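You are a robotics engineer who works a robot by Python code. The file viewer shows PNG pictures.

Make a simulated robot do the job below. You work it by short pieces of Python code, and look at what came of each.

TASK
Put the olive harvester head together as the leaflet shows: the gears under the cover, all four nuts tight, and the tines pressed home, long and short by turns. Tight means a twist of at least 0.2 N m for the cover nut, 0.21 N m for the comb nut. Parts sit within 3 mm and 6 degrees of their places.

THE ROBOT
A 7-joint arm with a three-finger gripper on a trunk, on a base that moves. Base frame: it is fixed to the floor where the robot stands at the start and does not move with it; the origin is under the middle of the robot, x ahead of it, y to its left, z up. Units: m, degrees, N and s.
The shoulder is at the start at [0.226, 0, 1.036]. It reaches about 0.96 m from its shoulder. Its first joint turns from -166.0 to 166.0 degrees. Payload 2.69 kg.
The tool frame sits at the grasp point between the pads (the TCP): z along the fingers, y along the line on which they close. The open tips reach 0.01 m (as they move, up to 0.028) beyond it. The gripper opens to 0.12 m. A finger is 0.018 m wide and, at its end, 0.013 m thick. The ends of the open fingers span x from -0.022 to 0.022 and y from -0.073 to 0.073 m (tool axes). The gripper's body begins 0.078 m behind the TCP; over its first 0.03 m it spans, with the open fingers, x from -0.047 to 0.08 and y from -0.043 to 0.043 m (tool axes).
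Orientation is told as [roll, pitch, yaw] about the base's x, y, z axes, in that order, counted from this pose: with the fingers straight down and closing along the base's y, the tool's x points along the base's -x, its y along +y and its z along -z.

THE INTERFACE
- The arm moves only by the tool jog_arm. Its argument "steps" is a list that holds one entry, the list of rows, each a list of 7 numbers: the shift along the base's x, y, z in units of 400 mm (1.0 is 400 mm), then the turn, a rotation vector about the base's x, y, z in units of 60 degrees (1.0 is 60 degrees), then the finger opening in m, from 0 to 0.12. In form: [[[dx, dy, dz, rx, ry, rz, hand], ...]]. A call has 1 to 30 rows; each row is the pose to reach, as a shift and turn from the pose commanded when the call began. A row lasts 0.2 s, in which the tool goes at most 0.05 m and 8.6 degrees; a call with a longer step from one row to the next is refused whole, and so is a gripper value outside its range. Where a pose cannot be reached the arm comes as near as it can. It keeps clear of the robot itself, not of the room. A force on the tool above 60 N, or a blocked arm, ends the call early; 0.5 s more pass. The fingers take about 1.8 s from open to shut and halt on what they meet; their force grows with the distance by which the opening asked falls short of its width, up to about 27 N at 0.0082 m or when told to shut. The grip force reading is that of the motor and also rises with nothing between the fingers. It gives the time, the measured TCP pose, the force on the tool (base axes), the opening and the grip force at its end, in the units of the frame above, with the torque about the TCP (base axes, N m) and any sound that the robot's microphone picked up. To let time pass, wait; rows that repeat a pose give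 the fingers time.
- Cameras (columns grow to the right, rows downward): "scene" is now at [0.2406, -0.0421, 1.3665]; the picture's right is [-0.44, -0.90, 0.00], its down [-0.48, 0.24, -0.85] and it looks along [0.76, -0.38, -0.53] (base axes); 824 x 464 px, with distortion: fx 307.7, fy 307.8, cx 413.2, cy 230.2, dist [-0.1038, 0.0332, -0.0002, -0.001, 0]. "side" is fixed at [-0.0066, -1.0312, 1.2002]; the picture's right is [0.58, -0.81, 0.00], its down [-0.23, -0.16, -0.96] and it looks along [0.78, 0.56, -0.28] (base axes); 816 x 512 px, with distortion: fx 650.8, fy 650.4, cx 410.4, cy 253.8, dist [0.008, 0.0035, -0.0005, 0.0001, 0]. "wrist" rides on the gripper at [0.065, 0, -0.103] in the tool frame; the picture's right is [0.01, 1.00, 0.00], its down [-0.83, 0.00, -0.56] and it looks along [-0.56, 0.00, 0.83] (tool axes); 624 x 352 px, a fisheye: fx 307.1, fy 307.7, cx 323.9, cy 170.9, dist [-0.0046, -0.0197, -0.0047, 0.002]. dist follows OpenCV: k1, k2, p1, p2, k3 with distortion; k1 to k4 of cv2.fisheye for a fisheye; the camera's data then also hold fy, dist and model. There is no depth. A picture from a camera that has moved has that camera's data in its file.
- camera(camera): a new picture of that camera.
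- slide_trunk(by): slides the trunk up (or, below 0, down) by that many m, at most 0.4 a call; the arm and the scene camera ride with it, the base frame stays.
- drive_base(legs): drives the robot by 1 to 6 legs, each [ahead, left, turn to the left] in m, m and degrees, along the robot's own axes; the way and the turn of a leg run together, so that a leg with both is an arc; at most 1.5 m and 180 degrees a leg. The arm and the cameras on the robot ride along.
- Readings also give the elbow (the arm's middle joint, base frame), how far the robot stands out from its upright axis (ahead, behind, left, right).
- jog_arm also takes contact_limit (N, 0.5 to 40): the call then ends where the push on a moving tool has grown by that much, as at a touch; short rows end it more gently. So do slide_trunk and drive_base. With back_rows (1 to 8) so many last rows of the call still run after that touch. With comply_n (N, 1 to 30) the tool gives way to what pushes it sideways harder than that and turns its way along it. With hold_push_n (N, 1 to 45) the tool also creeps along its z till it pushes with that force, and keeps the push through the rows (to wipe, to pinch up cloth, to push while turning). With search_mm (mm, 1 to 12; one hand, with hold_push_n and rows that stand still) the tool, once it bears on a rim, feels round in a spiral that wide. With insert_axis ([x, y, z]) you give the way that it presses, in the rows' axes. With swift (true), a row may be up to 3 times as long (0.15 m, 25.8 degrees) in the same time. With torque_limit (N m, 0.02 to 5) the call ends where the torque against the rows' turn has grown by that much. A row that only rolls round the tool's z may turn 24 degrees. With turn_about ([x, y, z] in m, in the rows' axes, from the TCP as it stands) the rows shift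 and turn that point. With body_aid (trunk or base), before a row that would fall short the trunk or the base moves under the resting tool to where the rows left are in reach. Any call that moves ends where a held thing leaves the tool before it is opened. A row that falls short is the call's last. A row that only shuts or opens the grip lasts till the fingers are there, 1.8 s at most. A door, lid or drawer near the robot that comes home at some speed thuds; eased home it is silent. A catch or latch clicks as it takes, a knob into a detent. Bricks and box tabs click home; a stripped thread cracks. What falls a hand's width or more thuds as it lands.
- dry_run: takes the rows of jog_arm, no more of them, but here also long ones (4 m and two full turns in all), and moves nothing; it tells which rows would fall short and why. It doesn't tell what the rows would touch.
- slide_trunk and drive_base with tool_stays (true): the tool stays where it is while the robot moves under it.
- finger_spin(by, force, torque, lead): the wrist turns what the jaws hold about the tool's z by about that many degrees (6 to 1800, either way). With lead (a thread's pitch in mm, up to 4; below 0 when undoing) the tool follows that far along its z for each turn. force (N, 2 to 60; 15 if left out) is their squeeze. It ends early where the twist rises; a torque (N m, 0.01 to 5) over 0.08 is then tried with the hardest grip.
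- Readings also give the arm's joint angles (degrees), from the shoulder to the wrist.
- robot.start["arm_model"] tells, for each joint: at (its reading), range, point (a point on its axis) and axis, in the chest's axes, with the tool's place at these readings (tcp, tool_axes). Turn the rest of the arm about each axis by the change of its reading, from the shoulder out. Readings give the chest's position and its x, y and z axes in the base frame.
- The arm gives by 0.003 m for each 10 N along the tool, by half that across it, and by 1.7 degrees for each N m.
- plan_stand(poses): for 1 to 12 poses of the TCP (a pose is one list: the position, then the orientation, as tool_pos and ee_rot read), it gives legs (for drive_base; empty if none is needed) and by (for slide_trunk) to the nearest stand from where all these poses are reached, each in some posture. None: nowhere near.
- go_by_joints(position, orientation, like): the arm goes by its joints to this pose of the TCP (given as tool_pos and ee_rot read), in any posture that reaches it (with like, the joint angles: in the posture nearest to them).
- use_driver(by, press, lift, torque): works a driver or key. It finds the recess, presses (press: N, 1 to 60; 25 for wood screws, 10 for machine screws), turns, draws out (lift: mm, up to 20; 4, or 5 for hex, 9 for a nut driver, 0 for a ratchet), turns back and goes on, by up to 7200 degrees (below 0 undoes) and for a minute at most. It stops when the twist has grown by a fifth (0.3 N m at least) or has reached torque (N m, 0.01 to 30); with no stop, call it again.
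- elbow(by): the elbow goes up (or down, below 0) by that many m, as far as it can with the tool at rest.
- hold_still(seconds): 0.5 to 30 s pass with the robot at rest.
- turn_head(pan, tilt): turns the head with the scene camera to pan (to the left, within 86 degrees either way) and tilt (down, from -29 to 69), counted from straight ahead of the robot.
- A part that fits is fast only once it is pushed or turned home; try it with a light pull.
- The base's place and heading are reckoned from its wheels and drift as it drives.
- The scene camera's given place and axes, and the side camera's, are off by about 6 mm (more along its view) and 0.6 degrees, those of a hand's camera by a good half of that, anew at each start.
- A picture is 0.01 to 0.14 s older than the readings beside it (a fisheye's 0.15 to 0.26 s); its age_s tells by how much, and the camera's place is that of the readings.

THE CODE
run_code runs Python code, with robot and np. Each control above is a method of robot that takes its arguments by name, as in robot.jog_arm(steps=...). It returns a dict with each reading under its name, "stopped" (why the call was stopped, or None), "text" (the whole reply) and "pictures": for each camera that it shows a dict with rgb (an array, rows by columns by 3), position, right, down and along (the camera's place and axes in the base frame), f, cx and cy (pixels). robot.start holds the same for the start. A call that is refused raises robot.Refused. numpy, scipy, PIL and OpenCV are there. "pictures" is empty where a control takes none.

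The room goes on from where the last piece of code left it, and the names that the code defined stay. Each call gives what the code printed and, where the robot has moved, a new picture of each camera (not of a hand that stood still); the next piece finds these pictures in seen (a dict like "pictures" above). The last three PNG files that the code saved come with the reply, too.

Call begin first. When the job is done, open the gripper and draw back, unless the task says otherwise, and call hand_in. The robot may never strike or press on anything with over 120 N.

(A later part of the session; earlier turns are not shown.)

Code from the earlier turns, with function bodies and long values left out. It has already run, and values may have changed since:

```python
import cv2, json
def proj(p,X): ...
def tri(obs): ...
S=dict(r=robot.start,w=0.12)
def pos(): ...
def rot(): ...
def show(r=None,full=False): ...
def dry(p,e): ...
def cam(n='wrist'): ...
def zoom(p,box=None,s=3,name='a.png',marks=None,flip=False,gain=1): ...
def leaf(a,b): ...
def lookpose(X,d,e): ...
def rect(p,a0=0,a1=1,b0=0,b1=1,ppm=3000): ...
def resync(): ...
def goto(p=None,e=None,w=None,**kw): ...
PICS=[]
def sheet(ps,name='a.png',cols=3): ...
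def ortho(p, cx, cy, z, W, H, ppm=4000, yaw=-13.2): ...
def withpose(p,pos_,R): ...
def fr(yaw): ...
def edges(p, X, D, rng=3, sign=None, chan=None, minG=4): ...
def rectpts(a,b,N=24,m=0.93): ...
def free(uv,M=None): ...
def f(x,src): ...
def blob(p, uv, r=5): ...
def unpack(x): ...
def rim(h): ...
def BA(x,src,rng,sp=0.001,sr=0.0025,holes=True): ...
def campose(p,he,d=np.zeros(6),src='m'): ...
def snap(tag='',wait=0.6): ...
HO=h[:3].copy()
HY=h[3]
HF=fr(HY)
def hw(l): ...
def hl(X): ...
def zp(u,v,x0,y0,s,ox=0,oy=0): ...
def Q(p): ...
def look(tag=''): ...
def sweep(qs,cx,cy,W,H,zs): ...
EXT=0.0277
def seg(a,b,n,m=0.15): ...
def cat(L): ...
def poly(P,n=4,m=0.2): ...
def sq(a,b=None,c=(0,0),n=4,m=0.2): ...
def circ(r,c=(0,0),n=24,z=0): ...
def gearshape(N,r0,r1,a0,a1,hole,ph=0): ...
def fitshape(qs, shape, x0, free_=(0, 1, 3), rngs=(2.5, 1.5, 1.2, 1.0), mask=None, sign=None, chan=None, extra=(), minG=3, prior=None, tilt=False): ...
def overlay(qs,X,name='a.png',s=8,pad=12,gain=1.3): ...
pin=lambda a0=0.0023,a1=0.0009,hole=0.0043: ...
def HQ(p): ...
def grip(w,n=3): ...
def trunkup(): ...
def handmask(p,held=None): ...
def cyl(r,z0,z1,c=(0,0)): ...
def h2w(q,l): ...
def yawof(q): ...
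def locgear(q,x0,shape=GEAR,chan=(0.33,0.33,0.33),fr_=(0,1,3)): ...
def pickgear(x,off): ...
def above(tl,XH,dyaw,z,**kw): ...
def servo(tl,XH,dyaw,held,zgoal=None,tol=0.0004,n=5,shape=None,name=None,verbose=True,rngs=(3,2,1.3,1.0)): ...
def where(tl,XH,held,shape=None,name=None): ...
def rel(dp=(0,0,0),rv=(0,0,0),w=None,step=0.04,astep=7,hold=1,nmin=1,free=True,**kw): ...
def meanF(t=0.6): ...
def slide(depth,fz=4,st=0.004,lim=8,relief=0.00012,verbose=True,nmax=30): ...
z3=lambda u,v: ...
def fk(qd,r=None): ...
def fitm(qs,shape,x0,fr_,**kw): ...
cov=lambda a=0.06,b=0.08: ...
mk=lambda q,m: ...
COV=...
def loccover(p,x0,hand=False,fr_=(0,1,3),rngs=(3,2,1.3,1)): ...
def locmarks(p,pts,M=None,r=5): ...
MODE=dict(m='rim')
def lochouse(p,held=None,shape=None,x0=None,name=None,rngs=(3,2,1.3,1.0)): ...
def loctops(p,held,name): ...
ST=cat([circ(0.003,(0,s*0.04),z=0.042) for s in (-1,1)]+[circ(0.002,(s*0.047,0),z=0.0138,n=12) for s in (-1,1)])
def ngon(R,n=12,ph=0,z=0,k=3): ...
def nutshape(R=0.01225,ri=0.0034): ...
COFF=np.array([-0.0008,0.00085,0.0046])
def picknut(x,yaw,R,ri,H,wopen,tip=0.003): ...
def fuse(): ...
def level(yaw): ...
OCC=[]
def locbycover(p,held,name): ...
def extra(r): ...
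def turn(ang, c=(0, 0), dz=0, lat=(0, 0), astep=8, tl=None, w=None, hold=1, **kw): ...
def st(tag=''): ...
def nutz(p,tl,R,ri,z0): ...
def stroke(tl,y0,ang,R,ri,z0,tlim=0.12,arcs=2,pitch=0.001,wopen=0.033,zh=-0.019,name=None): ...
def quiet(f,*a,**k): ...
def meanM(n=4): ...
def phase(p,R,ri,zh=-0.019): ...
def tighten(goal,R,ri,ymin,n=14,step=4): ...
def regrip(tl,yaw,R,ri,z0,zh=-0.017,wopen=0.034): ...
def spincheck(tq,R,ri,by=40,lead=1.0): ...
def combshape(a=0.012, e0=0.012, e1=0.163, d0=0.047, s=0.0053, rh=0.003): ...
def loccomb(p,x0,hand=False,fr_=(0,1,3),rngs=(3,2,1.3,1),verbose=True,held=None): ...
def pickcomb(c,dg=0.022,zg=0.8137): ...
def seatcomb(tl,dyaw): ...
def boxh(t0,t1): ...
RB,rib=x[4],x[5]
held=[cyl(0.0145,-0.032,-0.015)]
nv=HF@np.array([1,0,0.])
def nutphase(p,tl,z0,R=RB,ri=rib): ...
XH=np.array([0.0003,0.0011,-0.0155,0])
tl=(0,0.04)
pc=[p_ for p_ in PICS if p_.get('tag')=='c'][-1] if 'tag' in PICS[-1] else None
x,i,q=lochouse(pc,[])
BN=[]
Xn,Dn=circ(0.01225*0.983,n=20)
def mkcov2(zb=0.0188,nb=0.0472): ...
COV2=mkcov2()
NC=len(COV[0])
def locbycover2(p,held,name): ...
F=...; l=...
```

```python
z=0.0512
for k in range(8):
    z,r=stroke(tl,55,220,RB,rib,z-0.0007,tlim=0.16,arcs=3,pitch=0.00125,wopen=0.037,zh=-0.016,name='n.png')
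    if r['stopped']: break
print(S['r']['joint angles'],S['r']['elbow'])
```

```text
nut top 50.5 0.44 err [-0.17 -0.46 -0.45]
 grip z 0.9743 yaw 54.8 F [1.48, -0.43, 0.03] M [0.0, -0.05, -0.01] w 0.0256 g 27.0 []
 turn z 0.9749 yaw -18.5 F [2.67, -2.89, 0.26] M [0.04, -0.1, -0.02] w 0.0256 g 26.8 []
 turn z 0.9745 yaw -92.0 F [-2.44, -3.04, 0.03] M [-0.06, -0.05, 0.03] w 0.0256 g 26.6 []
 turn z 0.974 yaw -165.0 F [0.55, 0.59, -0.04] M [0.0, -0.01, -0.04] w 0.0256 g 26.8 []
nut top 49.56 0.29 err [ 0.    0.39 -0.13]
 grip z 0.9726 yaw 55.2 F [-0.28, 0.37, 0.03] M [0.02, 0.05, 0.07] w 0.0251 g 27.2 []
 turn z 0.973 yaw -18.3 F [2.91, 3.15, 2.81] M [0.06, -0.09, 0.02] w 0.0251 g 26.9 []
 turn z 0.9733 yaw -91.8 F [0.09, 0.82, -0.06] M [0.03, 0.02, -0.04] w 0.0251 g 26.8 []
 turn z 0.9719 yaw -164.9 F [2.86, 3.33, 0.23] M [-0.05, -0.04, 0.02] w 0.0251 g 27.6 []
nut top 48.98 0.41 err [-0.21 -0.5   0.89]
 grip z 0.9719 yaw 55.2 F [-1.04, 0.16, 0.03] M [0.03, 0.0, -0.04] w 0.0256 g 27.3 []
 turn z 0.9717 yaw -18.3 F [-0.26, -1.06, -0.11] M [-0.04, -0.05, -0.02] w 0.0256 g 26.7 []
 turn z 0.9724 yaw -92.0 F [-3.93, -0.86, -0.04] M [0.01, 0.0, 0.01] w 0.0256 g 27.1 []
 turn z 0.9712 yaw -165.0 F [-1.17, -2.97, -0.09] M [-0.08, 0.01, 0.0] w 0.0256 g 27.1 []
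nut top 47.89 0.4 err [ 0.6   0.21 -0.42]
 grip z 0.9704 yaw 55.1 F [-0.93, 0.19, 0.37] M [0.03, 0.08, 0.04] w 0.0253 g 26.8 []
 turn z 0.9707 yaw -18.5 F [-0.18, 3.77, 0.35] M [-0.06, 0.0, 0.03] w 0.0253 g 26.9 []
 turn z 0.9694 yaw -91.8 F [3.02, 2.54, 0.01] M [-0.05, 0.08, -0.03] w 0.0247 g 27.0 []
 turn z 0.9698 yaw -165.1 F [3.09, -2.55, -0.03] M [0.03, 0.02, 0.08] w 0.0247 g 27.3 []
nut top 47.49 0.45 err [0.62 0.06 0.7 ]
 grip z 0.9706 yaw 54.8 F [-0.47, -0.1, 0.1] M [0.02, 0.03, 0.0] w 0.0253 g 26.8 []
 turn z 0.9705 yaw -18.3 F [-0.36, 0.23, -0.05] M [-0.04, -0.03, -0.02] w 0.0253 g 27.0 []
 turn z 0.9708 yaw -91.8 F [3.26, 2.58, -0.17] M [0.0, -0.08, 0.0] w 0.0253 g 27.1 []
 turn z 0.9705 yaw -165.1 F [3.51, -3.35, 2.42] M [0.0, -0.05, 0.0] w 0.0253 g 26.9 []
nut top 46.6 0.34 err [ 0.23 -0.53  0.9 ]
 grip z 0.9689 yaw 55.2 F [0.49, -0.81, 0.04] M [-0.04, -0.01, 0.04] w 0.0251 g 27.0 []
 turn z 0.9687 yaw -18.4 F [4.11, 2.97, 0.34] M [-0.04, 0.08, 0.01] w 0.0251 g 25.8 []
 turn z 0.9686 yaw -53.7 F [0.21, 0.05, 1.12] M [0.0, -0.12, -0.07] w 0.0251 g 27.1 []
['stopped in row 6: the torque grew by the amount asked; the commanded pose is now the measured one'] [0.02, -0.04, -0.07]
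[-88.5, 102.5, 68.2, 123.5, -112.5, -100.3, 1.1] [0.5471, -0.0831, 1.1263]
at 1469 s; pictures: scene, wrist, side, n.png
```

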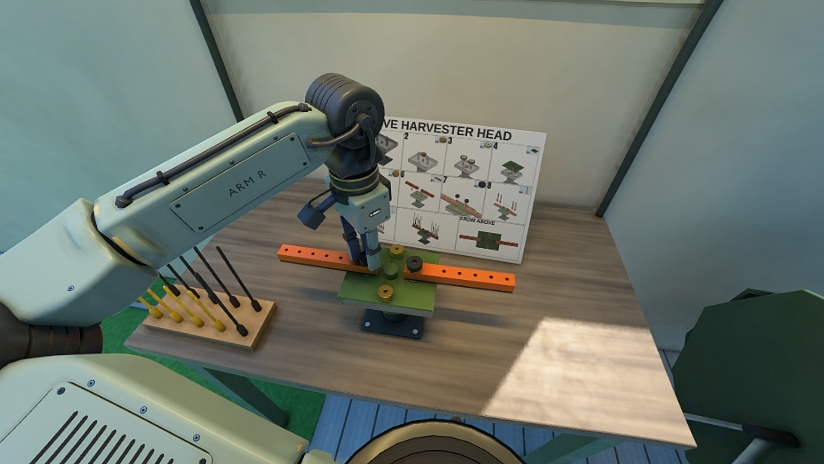

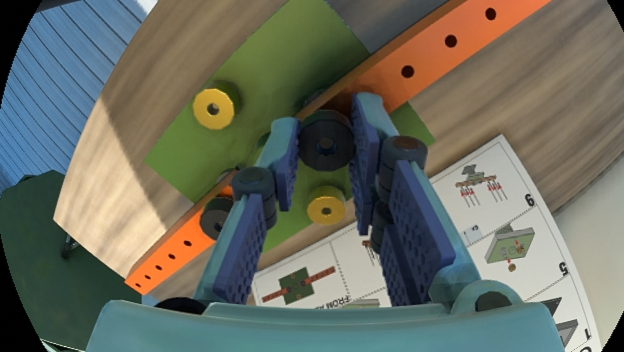

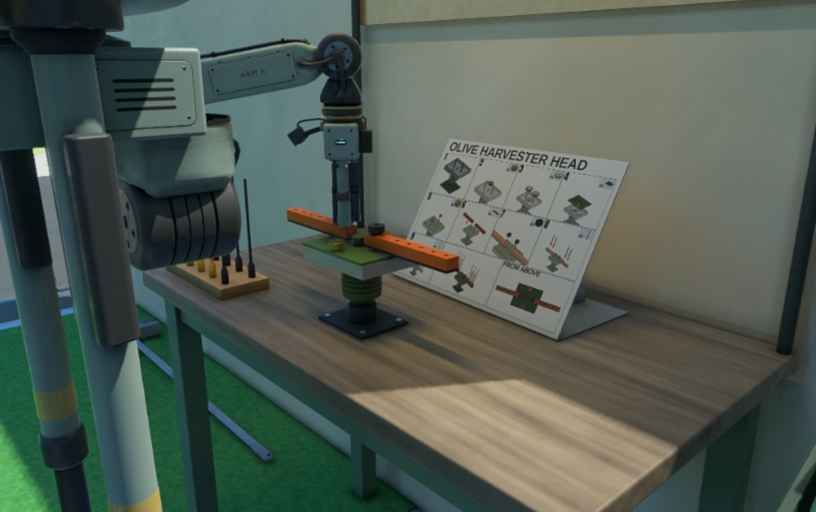

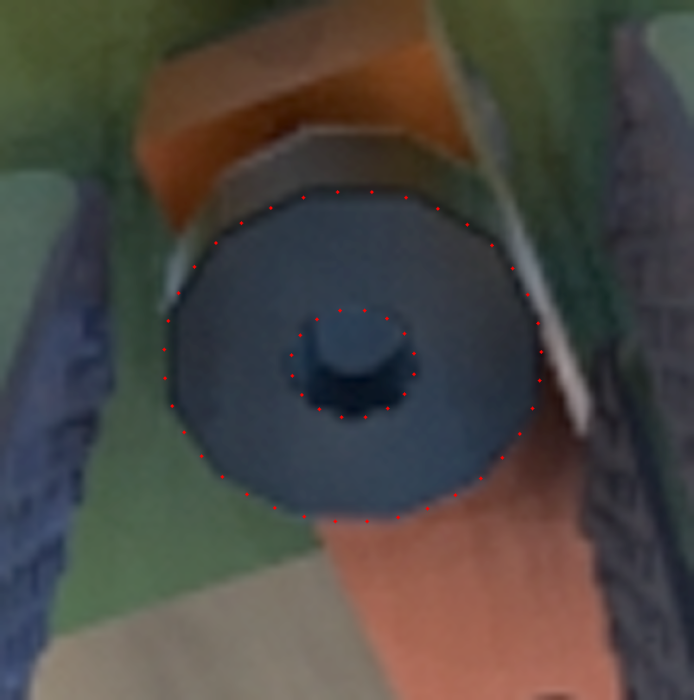

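```python
resync()
ok=tighten(0.31,RB,rib,-190,n=20,step=4);print(ok)
```

```text
yaw -56.9 Mz 0.15 then 0.1 F [3.6, 2.7, -0.2] w 0.0251 phase (np.float64(14.6), np.float64(0.14)) [] []
yaw -61.1 Mz 0.22 then 0.09 F [-0.63, -2.77, -0.18] w 0.0251 phase (np.float64(14.6), np.float64(0.16)) [] []
yaw -65.1 Mz 0.21 then 0.1 F [0.42, -3.63, 0.46] w 0.0251 phase (np.float64(14.2), np.float64(0.11)) [] []
yaw -69.3 Mz 0.21 then 0.1 F [-3.42, -0.47, 0.8] w 0.0251 phase (np.float64(13.8), np.float64(0.14)) [] []
yaw -73.0 Mz 0.22 then 0.11 F [0.0, -0.01, 0.51] w 0.0251 phase (np.float64(16.1), np.float64(0.09)) [] []
yaw -77.1 Mz 0.23 then 0.08 F [0.09, -0.05, 1.3] w 0.0251 phase (np.float64(15.3), np.float64(0.09)) [] []
yaw -80.9 Mz 0.29 then 0.14 F [-0.16, 0.88, 0.95] w 0.0251 phase (np.float64(13.5), np.float64(0.07)) [] []
yaw -85.3 Mz 0.26 then 0.12 F [-0.68, -0.1, -5.4] w 0.0251 phase (np.float64(15.9), np.float64(0.09)) [] []
yaw -88.8 Mz 0.28 then 0.1 F [-0.88, -0.9, -3.28] w 0.0251 phase (np.float64(13.1), np.float64(0.09)) [] []
yaw -92.7 Mz 0.31 then 0.13 F [-0.03, -0.28, 2.87] w 0.0251 phase (np.float64(15.8), np.float64(0.09)) [] []
yaw -96.7 Mz 0.33 then 0.15 F [0.02, -0.51, 1.21] w 0.0251 phase (np.float64(15.1), np.float64(0.08)) [] []
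True
at 1487 s; pictures: scene, wrist, side
```

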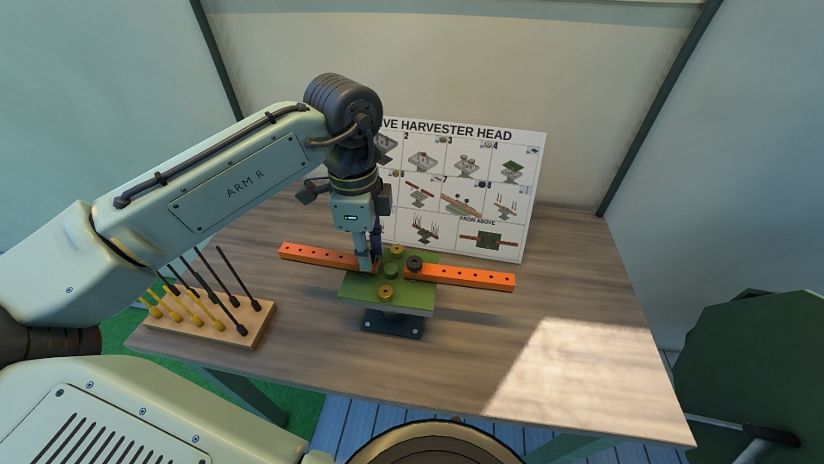

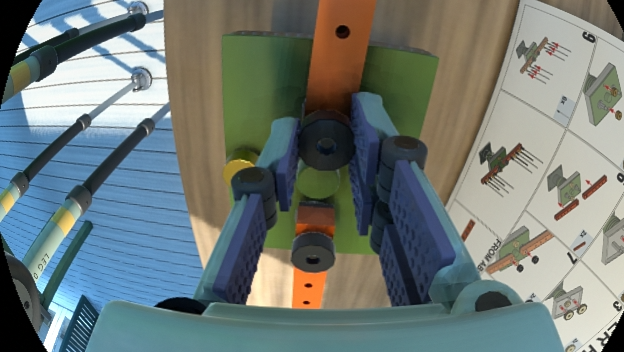

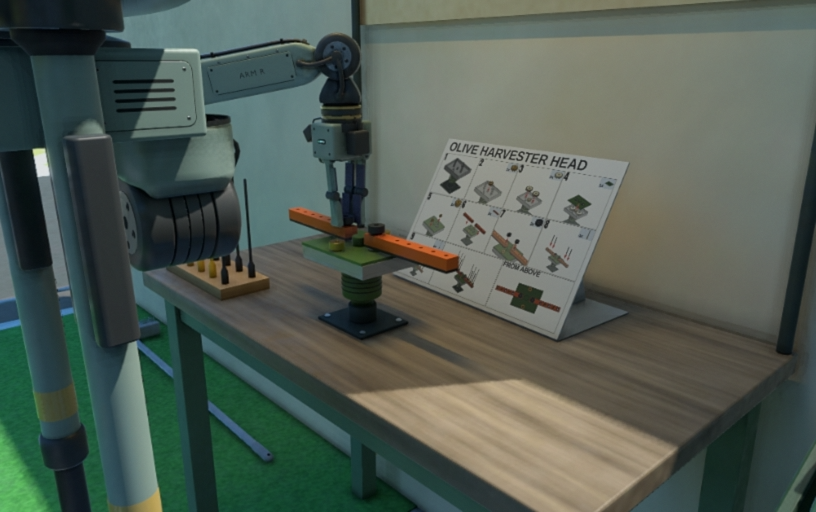

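```python
grip(0.04,2);resync()
rel((0,0,0.03),step=0.01);grip(0.06,2)
t0=hw([0,0.04,0]);goto([t0[0],t0[1],1.0014],-10);goto([t0[0],t0[1],1.0014],HY+90)
p=snap('c');x,i,q=lochouse(p,[]);print(x)
xl,ic,q=loccomb(p,np.r_[hw([0,0.04,0.0308]),HY+90-3],fr_=(0,1,2,3),rngs=(5,3,2,1.3,1))
print('comb local',((xl[:3]-x[:3])@fr(x[3]))*1000,'yaw rel',xl[3]-x[3]-90, 'nut phase',nutphase(p,tl,0.0462))
overlay([q],ic['X'],'c.png',pad=25)
```

```text
[  0.7766  -0.381    0.909  -12.6826]
fit [ 0.7852 -0.3425  0.9409 74.9639] 123 142 0.13
comb local [-0.1385 39.4325 31.9443] yaw rel -2.3534484817215144 nut phase (np.float64(21.8), np.float64(0.13))
at 1497 s; pictures: scene, wrist, side, c.png
```

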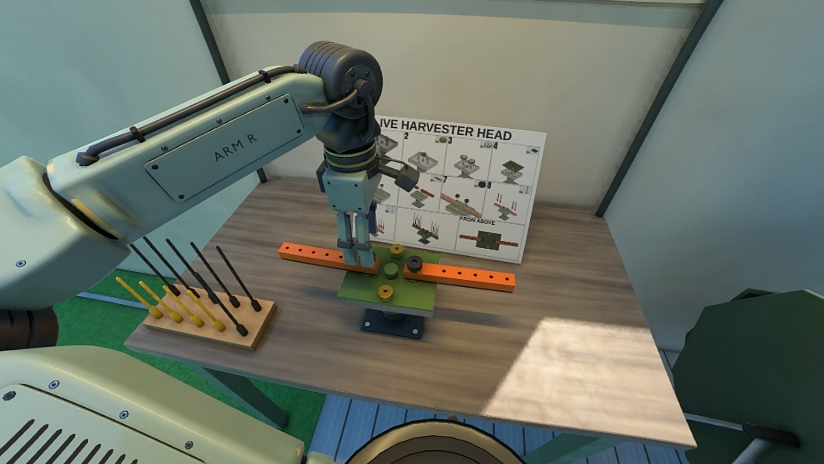

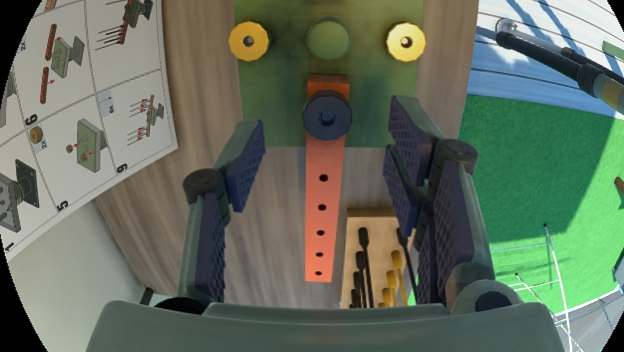

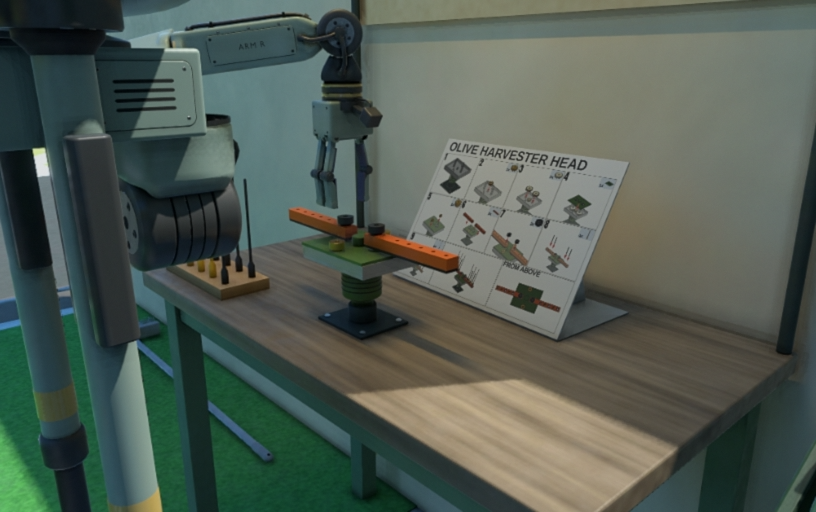

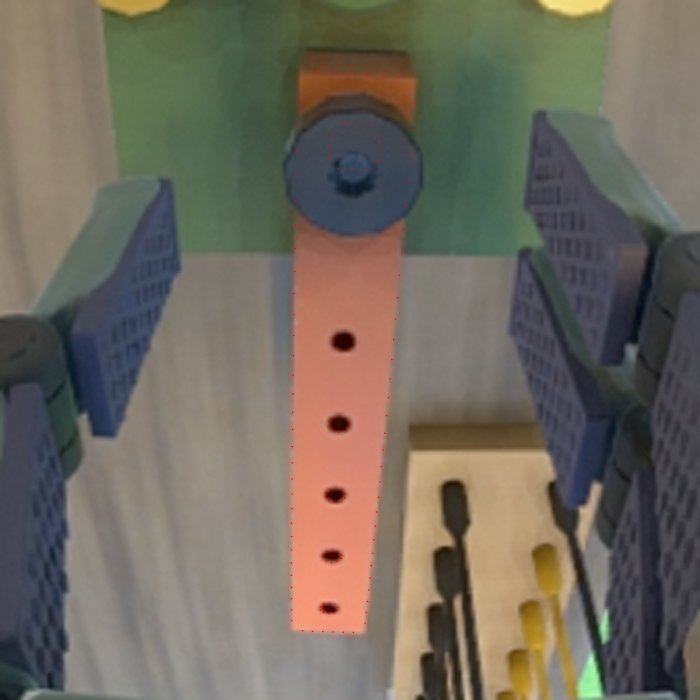

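```python
t0=hw([0,0.18,0]);goto([t0[0],t0[1],0.995],HY+90,w=0.06,step=0.02);print(S['r']['elbow'])
show(goto([t0[0],t0[1],0.939+EXT-0.012],HY+90,step=0.01,contact_limit=5));print(S['r']['elbow'])
rel(-nv*0.009,step=0.004,contact_limit=3)
for k in range(5):
    r=rel(-nv*0.002,step=0.001,contact_limit=5,free=False);F=meanF()
    print(hl(pos())*1000,F@HF,r['stopped'])
    if r['stopped'] or abs(F@nv)>5.5 or hl(pos())[0]<-0.0185: break
rel(nv*0.012,step=0.004);resync()
rel((0,0,0.047),step=0.02)
t0=hw([0,0.04,0]);goto([t0[0],t0[1],1.0014],HY+90,step=0.02)
p=snap('c');x,i,q=lochouse(p,[]);print(x)
xl,ic,q=loccomb(p,np.r_[hw([0,0.04,0.0308]),HY+90],fr_=(0,1,2,3),rngs=(5,3,2,1.3,1))
print('comb local',((xl[:3]-x[:3])@fr(x[3]))*1000,'yaw rel',xl[3]-x[3]-90, 'nut phase',nutphase(p,tl,0.0462))
```

```text
[0.4945, -0.0714, 1.1364]
t 1501.2 pos [0.8162, -0.2052, 0.9561] rot [-0.1, 0.1, 77.3] F [-0.4, -0.4, 0.5] M [-0.02, -0.01, 0.01] w 0.0602 g 0.1 stop None q [-97.8, 102.0, 74.4, 110.0, -106.9, -100.1, -105.9]
   > joints allow a turn about the tool's z of: [280.0, -70.0]
[0.4918, -0.0685, 1.1175]
[ -9.4887 180.9177  47.6309] [ 0.2194 -0.3404  0.15  ] None
[-10.9744 180.6886  47.7309] [ 0.2496 -0.1082 -0.11  ] None
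[-13.4249 179.7319  47.4309] [ 2.4058  1.2029 -0.28  ] None
[-15.9964 180.6949  48.4309] [ 3.6077 -0.1888 -1.37  ] None
[-17.32   181.1167  47.3309] [3.2427 1.6765 0.1   ] None
[  0.7756  -0.3809   0.907  -12.5477]
fit [ 0.784  -0.3423  0.9387 76.7695] 124 142 0.12
comb local [-0.094  39.5023 31.6551] yaw rel -0.6828267344713623 nut phase (np.float64(21.8), np.float64(0.13))
at 1514 s; pictures: scene, wrist, side
```

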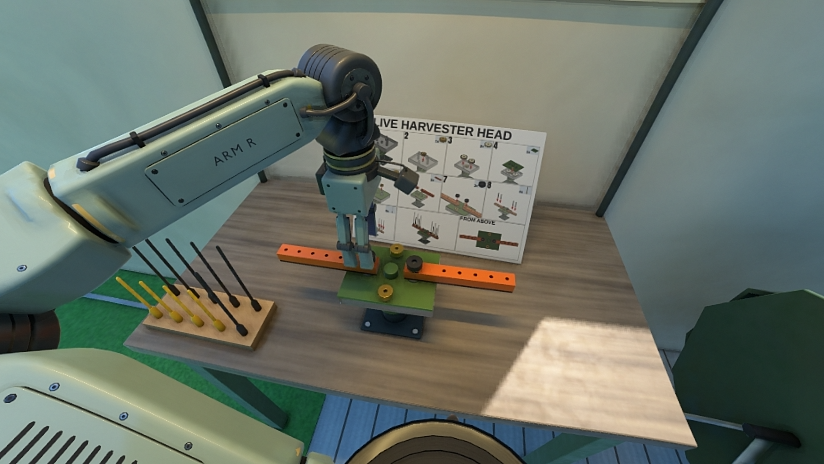

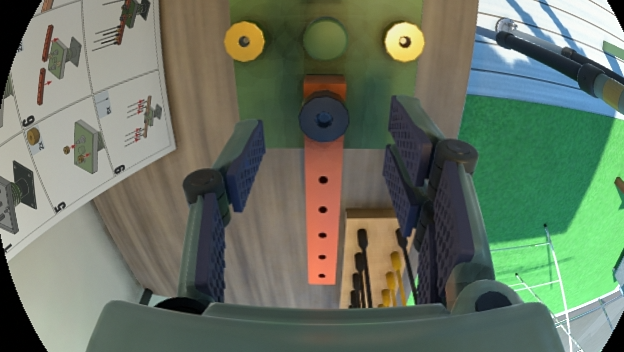

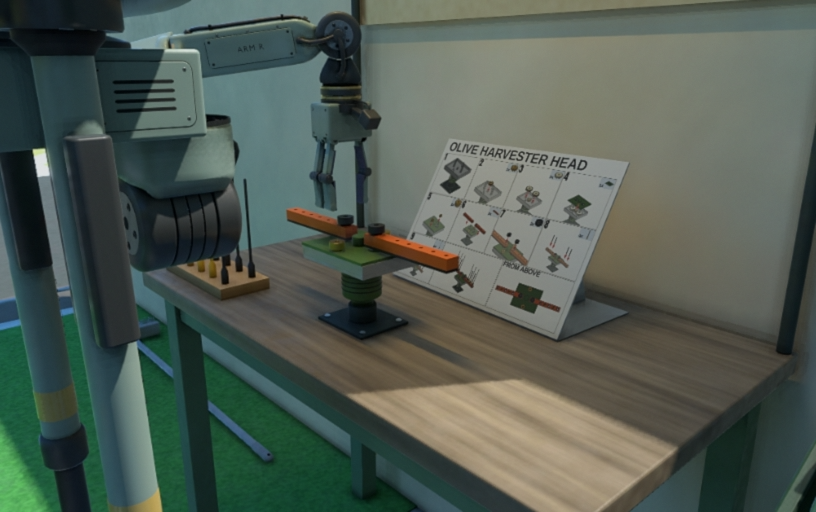

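```python
t0=hw([0,0.18,0]);goto([t0[0],t0[1],0.995],HY+90,w=0.06,step=0.02)
goto([t0[0],t0[1],0.939+EXT-0.012],HY+90,step=0.01,contact_limit=5)
rel(-nv*0.014,step=0.004,contact_limit=3)
for k in range(6):
    r=rel(-nv*0.0013,step=0.001,contact_limit=5,free=False);F=meanF()
    print(hl(pos())*1000,F@HF,r['stopped'])
    if r['stopped'] or abs(F@nv)>5.5 or hl(pos())[0]<-0.0188: break
rel(nv*0.012,step=0.004);resync()
rel((0,0,0.047),step=0.02)
t0=hw([0,0.04,0]);goto([t0[0],t0[1],1.0014],HY+90,step=0.02)
p=snap('c');x,i,q=lochouse(p,[]);print(x)
xl,ic,q=loccomb(p,np.r_[hw([0,0.04,0.0308]),HY+90],fr_=(0,1,2,3),rngs=(5,3,2,1.3,1))
print('comb local',((xl[:3]-x[:3])@fr(x[3]))*1000,'yaw rel',xl[3]-x[3]-90, 'nut phase',nutphase(p,tl,0.0462))
rel((0,0,0.06))
show(goto([0.755,-0.06,1.06],HY+90));print(S['r']['elbow'])
pr1=snap('rack');zoom(pr1,None,3,'r1.png',gain=1.3)
```

```text
[-15.7358 180.4457  46.4309] [ 0.0194  0.1887 -0.42  ] None
[-16.6134 179.3277  45.3309] [0.4901 0.1913 0.14  ] None
[-17.6547 179.4027  46.4309] [ 2.7231  0.5155 -0.19  ] None
[-20.2262 180.3657  45.4309] [ 2.501   0.2712 -0.08  ] None
[  0.7763  -0.3804   0.9072 -12.5223]
fit [ 0.7847 -0.3421  0.9394 77.6766] 125 142 0.13
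comb local [-0.1129 39.1706 32.2138] yaw rel 0.19892808955771102 nut phase (np.float64(22.4), np.float64(0.17))
t 1533.2 pos [0.7535, -0.0593, 1.0606] rot [-0.1, -0.1, 77.4] F [-0.2, 0.2, -0.2] M [0.01, 0.01, 0.02] w 0.06 g 0.1 stop None q [-109.8, 108.7, 68.2, 92.4, -110.9, -109.7, -80.4]
   > joints allow a turn about the tool's z of: [250.0, -10.0]
[0.4167, -0.0735, 1.1623]
at 1534 s; pictures: scene, wrist, side, r1.png
```

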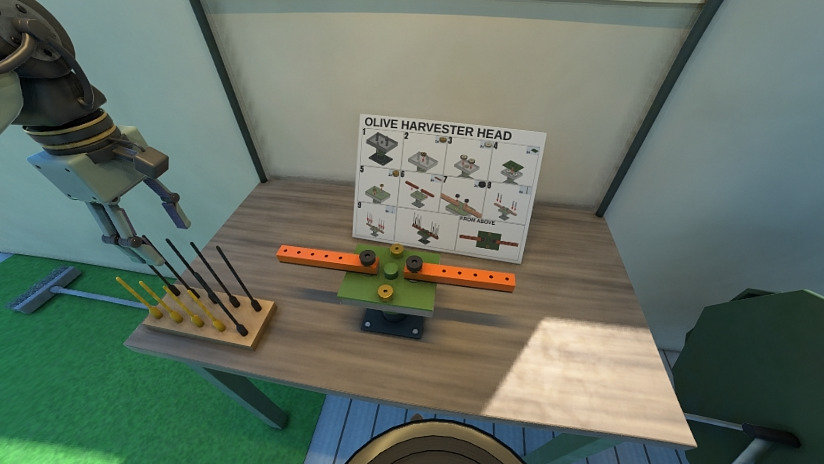

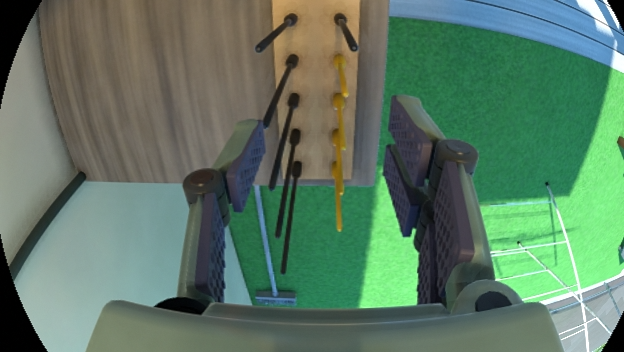

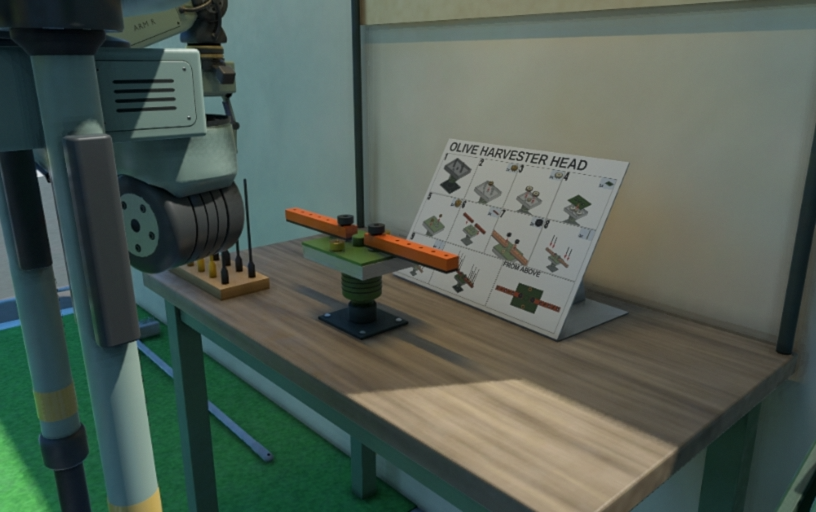

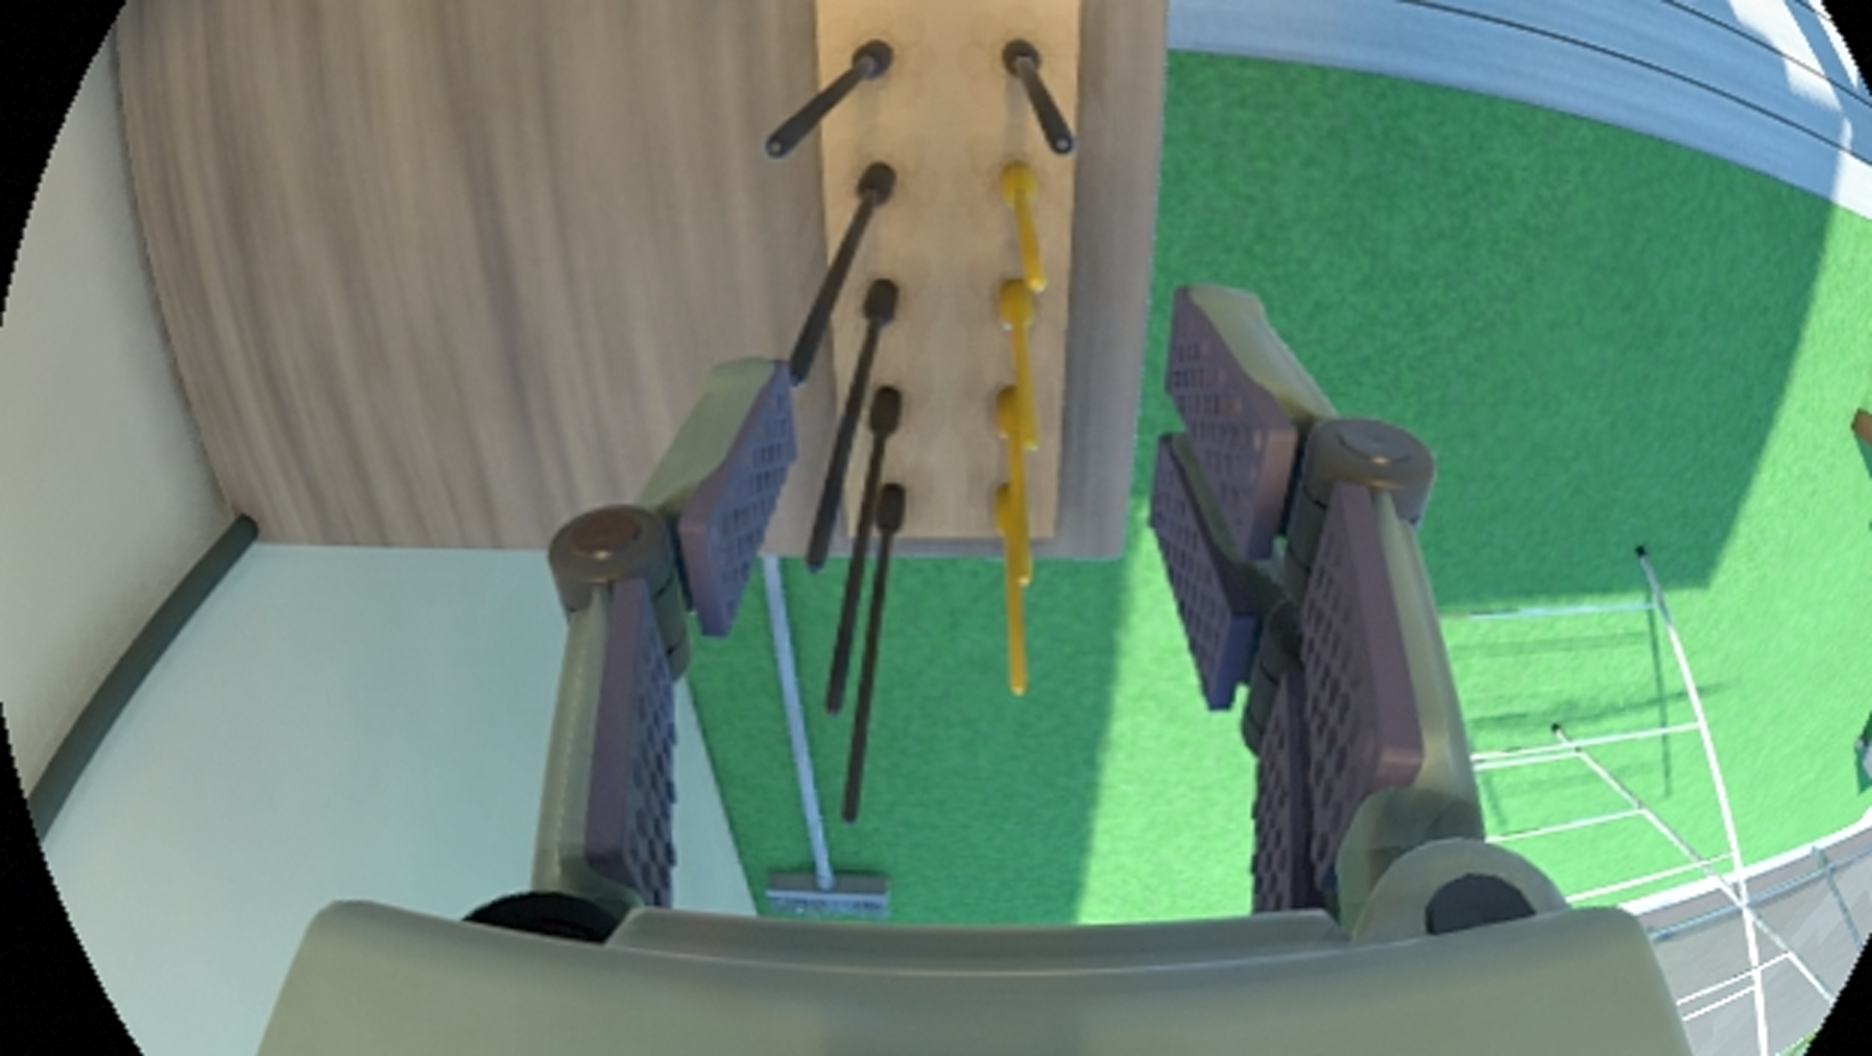

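```python
t0=hw([-0.19,0.38,0]);show(goto([t0[0],t0[1],1.06],HY,w=0.1));print(S['r']['elbow'])
pr2=snap('rack')
t0=hw([-0.20,0.38,0]);show(goto([t0[0],t0[1],0.93],HY,step=0.02,contact_limit=5));print(S['r']['elbow'])
pr3=snap('rack');zoom(pr2,None,3,'r1.png',gain=1.3);zoom(pr3,None,3,'r2.png',gain=1.3)
```

```text
t 1536.9 pos [0.671, 0.0303, 1.0594] rot [0.1, -0.1, -12.6] F [0.5, 0.8, 0.2] M [-0.03, 0.0, -0.01] w 0.1001 g 0.0 stop None q [-119.9, 106.8, 67.9, 87.0, -106.9, -111.8, 25.6]
   > joints allow a turn about the tool's z of: [140.0, -10.0]
[0.358, -0.0763, 1.151]
!! off by [ 0.002  -0.001   0.0628] [ 0.0759 -0.1193  0.0802]
t 1540.6 pos [0.6658, 0.0321, 0.9928] rot [0.1, -0.1, -12.5] F [-0.2, -0.5, -0.1] M [0.04, -0.03, 0.01] w 0.1001 g 0.1 stop None q [-119.8, 94.3, 64.8, 94.0, -96.5, -114.5, 22.7]
   > out of reach, approached as far as the arm can: row 4 (row 4: the arm would meet the robot's body; short by 0.007 m and 0.0 degrees)
   > joints allow a turn about the tool's z of: [150.0, 0.0]
[0.3487, -0.0588, 1.0739]
at 1542 s; pictures: scene, wrist, side, r1.png, r2.png
```

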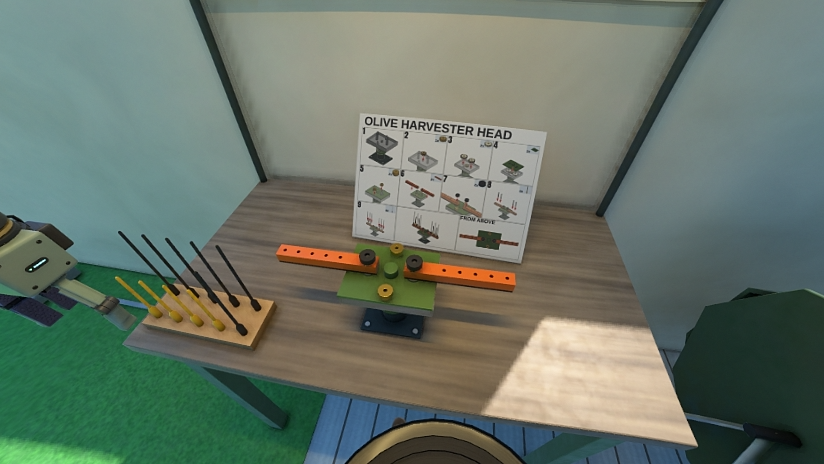

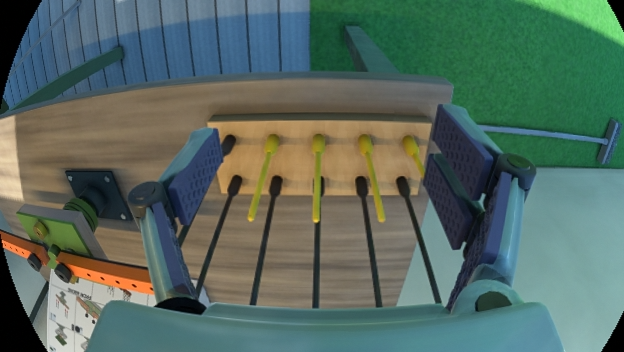

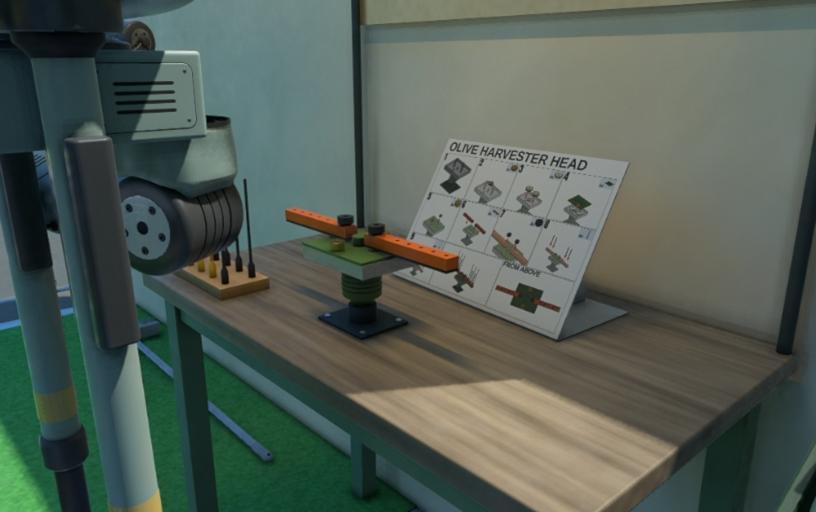

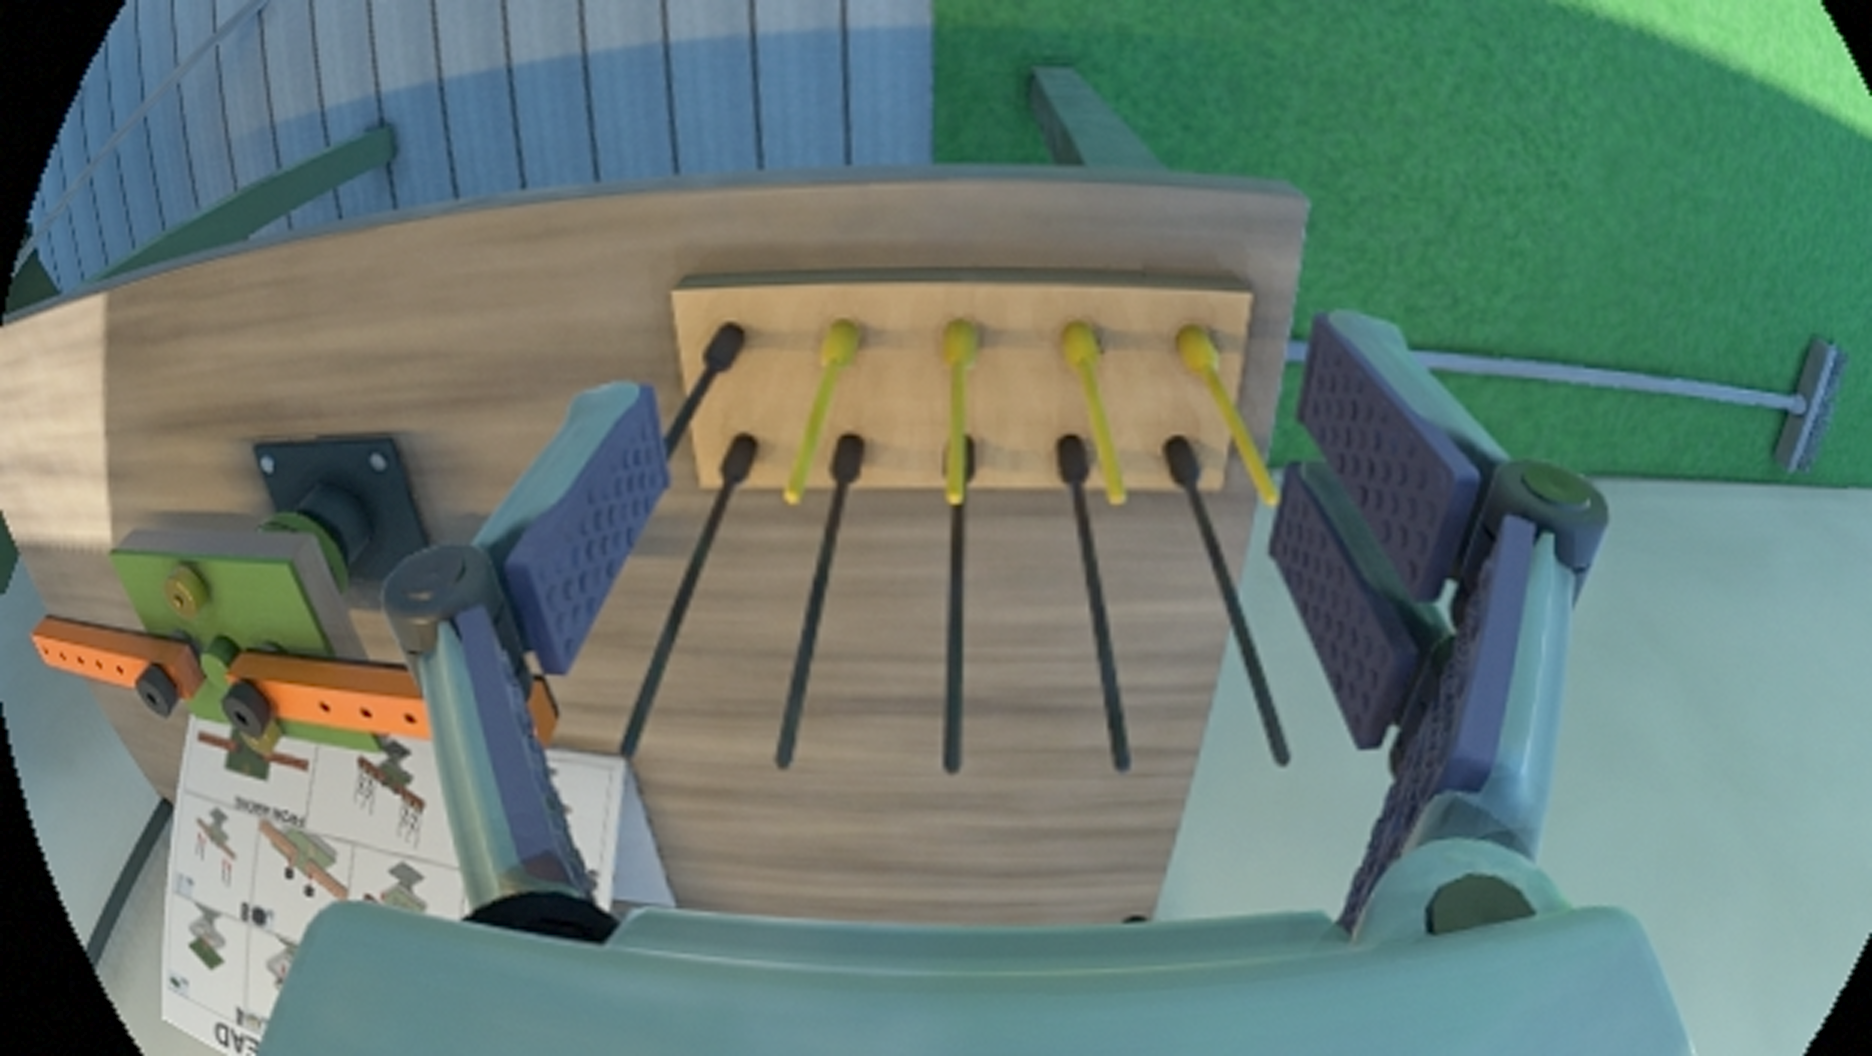

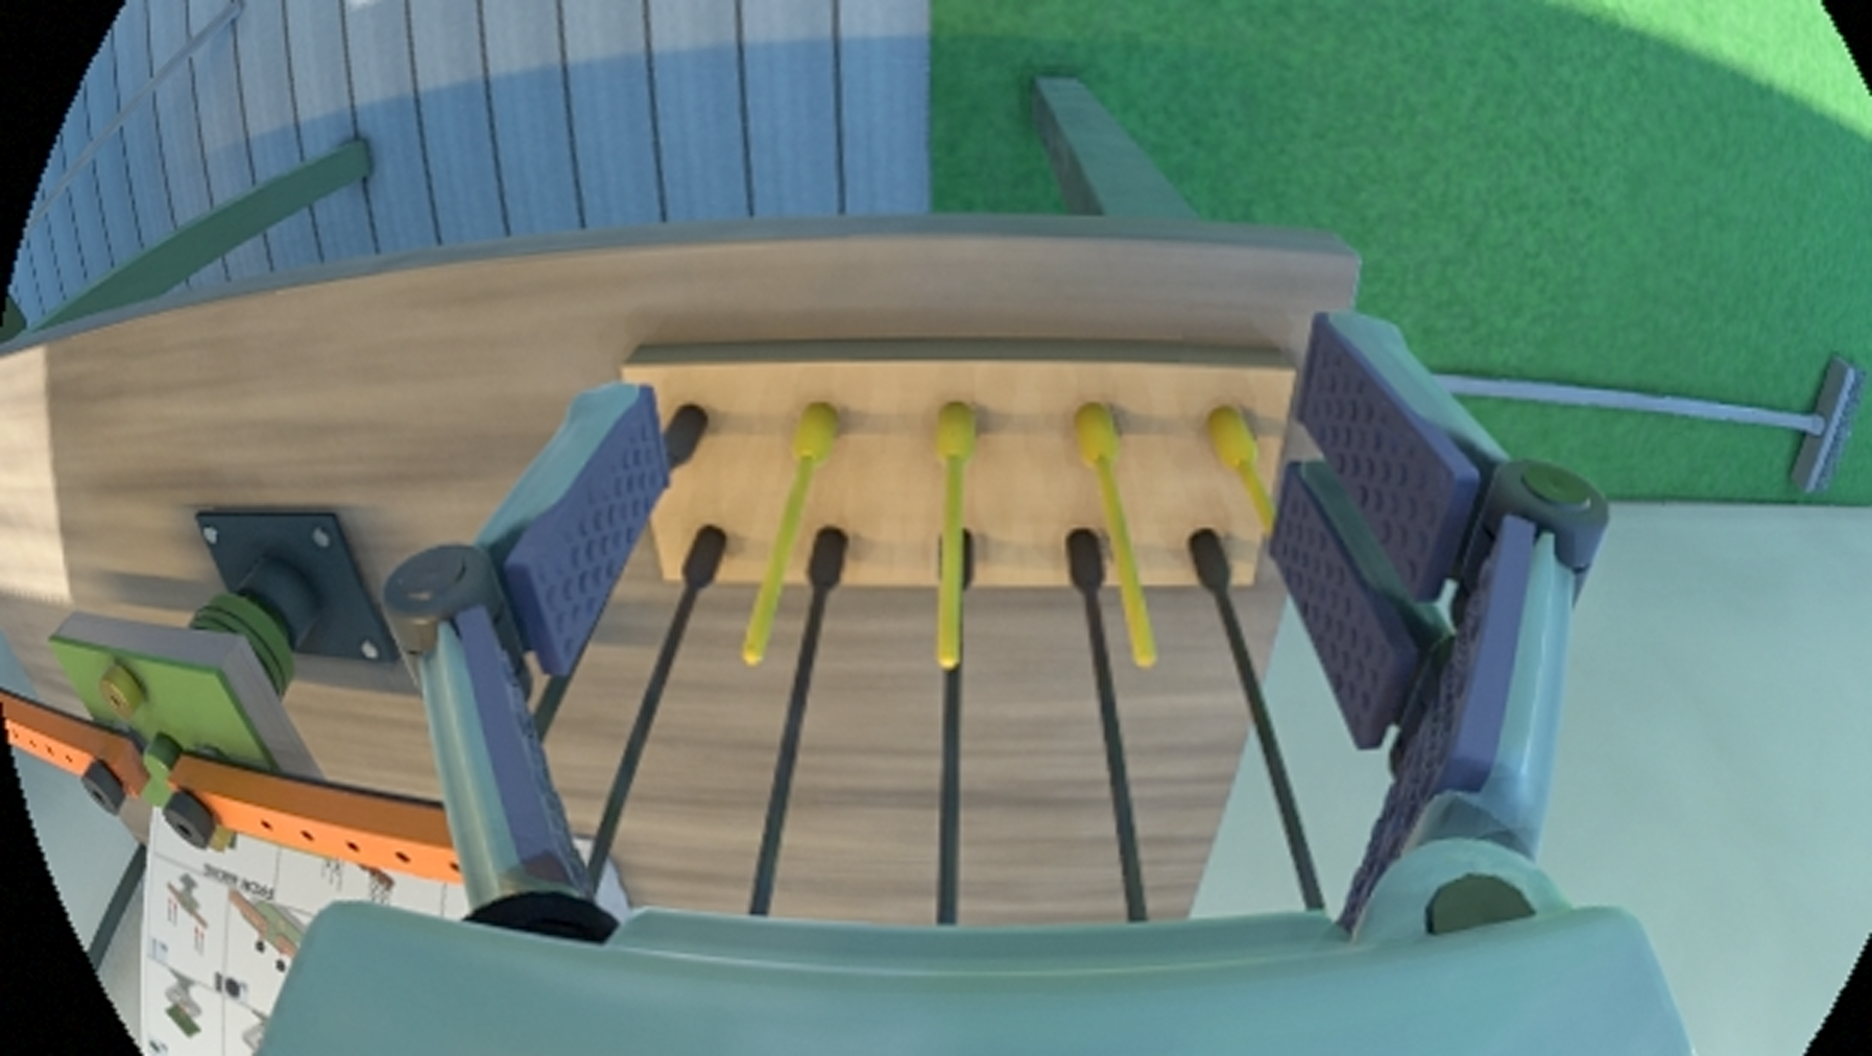

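```python
zoom(pr3,(255,120,385,235),12,'r2.png',gain=1.3)
q1,q2,q3=Q(pr1),Q(pr2),Q(pr3)
def px(a): return (np.array(a,float)+0.5)/3-0.5
S1=[(1037,283),(1032,441),(1023,578),(1018,688)];S2=[(793,495),(955,495),(1118,496),(1271,498)]
L1=[(776,146),(797,376),(815,562),(833,706),(849,816)];L2=[(629,750),(784,762),(951,765),(1122,764),(1283,759)]
for a,b in zip(S1+L1,S2+L2):
    try:
        X=tri([q1,q2],[px(a),px(b)])
    except Exception as e:
        X=tri([(q1,px(a)),(q2,px(b))])
    print(X, hl(X[0] if isinstance(X,tuple) else X))
```

```text
(array([ 0.7409, -0.0412,  0.931 ]), [array([ 0.4, -0.5]), array([0.5, 0.4])]) [-0.1087  0.3243  0.023 ]
(array([0.7516, 0.0073, 0.9304]), [array([ 0.1, -0.2]), array([0.2, 0.2])]) [-0.1088  0.374   0.0223]
(array([0.7632, 0.0565, 0.9302]), [array([ 0.4, -0.7]), array([0.6, 0.6])]) [-0.1082  0.4246  0.0221]
(array([0.774 , 0.105 , 0.9307]), [array([ 0.4, -0.7]), array([0.5, 0.7])]) [-0.1083  0.4743  0.0226]
(array([ 0.7844, -0.102 ,  0.9889]), [array([ 0.5, -0.6]), array([0.4, 0.3])]) [-0.053   0.2744  0.0809]
(array([ 0.7944, -0.0533,  0.9907]), [array([ 0.3, -0.4]), array([0.2, 0.2])]) [-0.0539  0.3242  0.0826]
(array([ 0.8055, -0.005 ,  0.9902]), [array([ 0.4, -0.7]), array([0.4, 0.5])]) [-0.0535  0.3738  0.0821]
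(array([0.8168, 0.044 , 0.9899]), [array([ 0.3, -0.5]), array([0.3, 0.4])]) [-0.0532  0.424   0.0818]
(array([0.8278, 0.093 , 0.9903]), [array([ 0.1, -0.2]), array([0.1, 0.2])]) [-0.0531  0.4743  0.0822]
at 1542 s; pictures: r2.png
```

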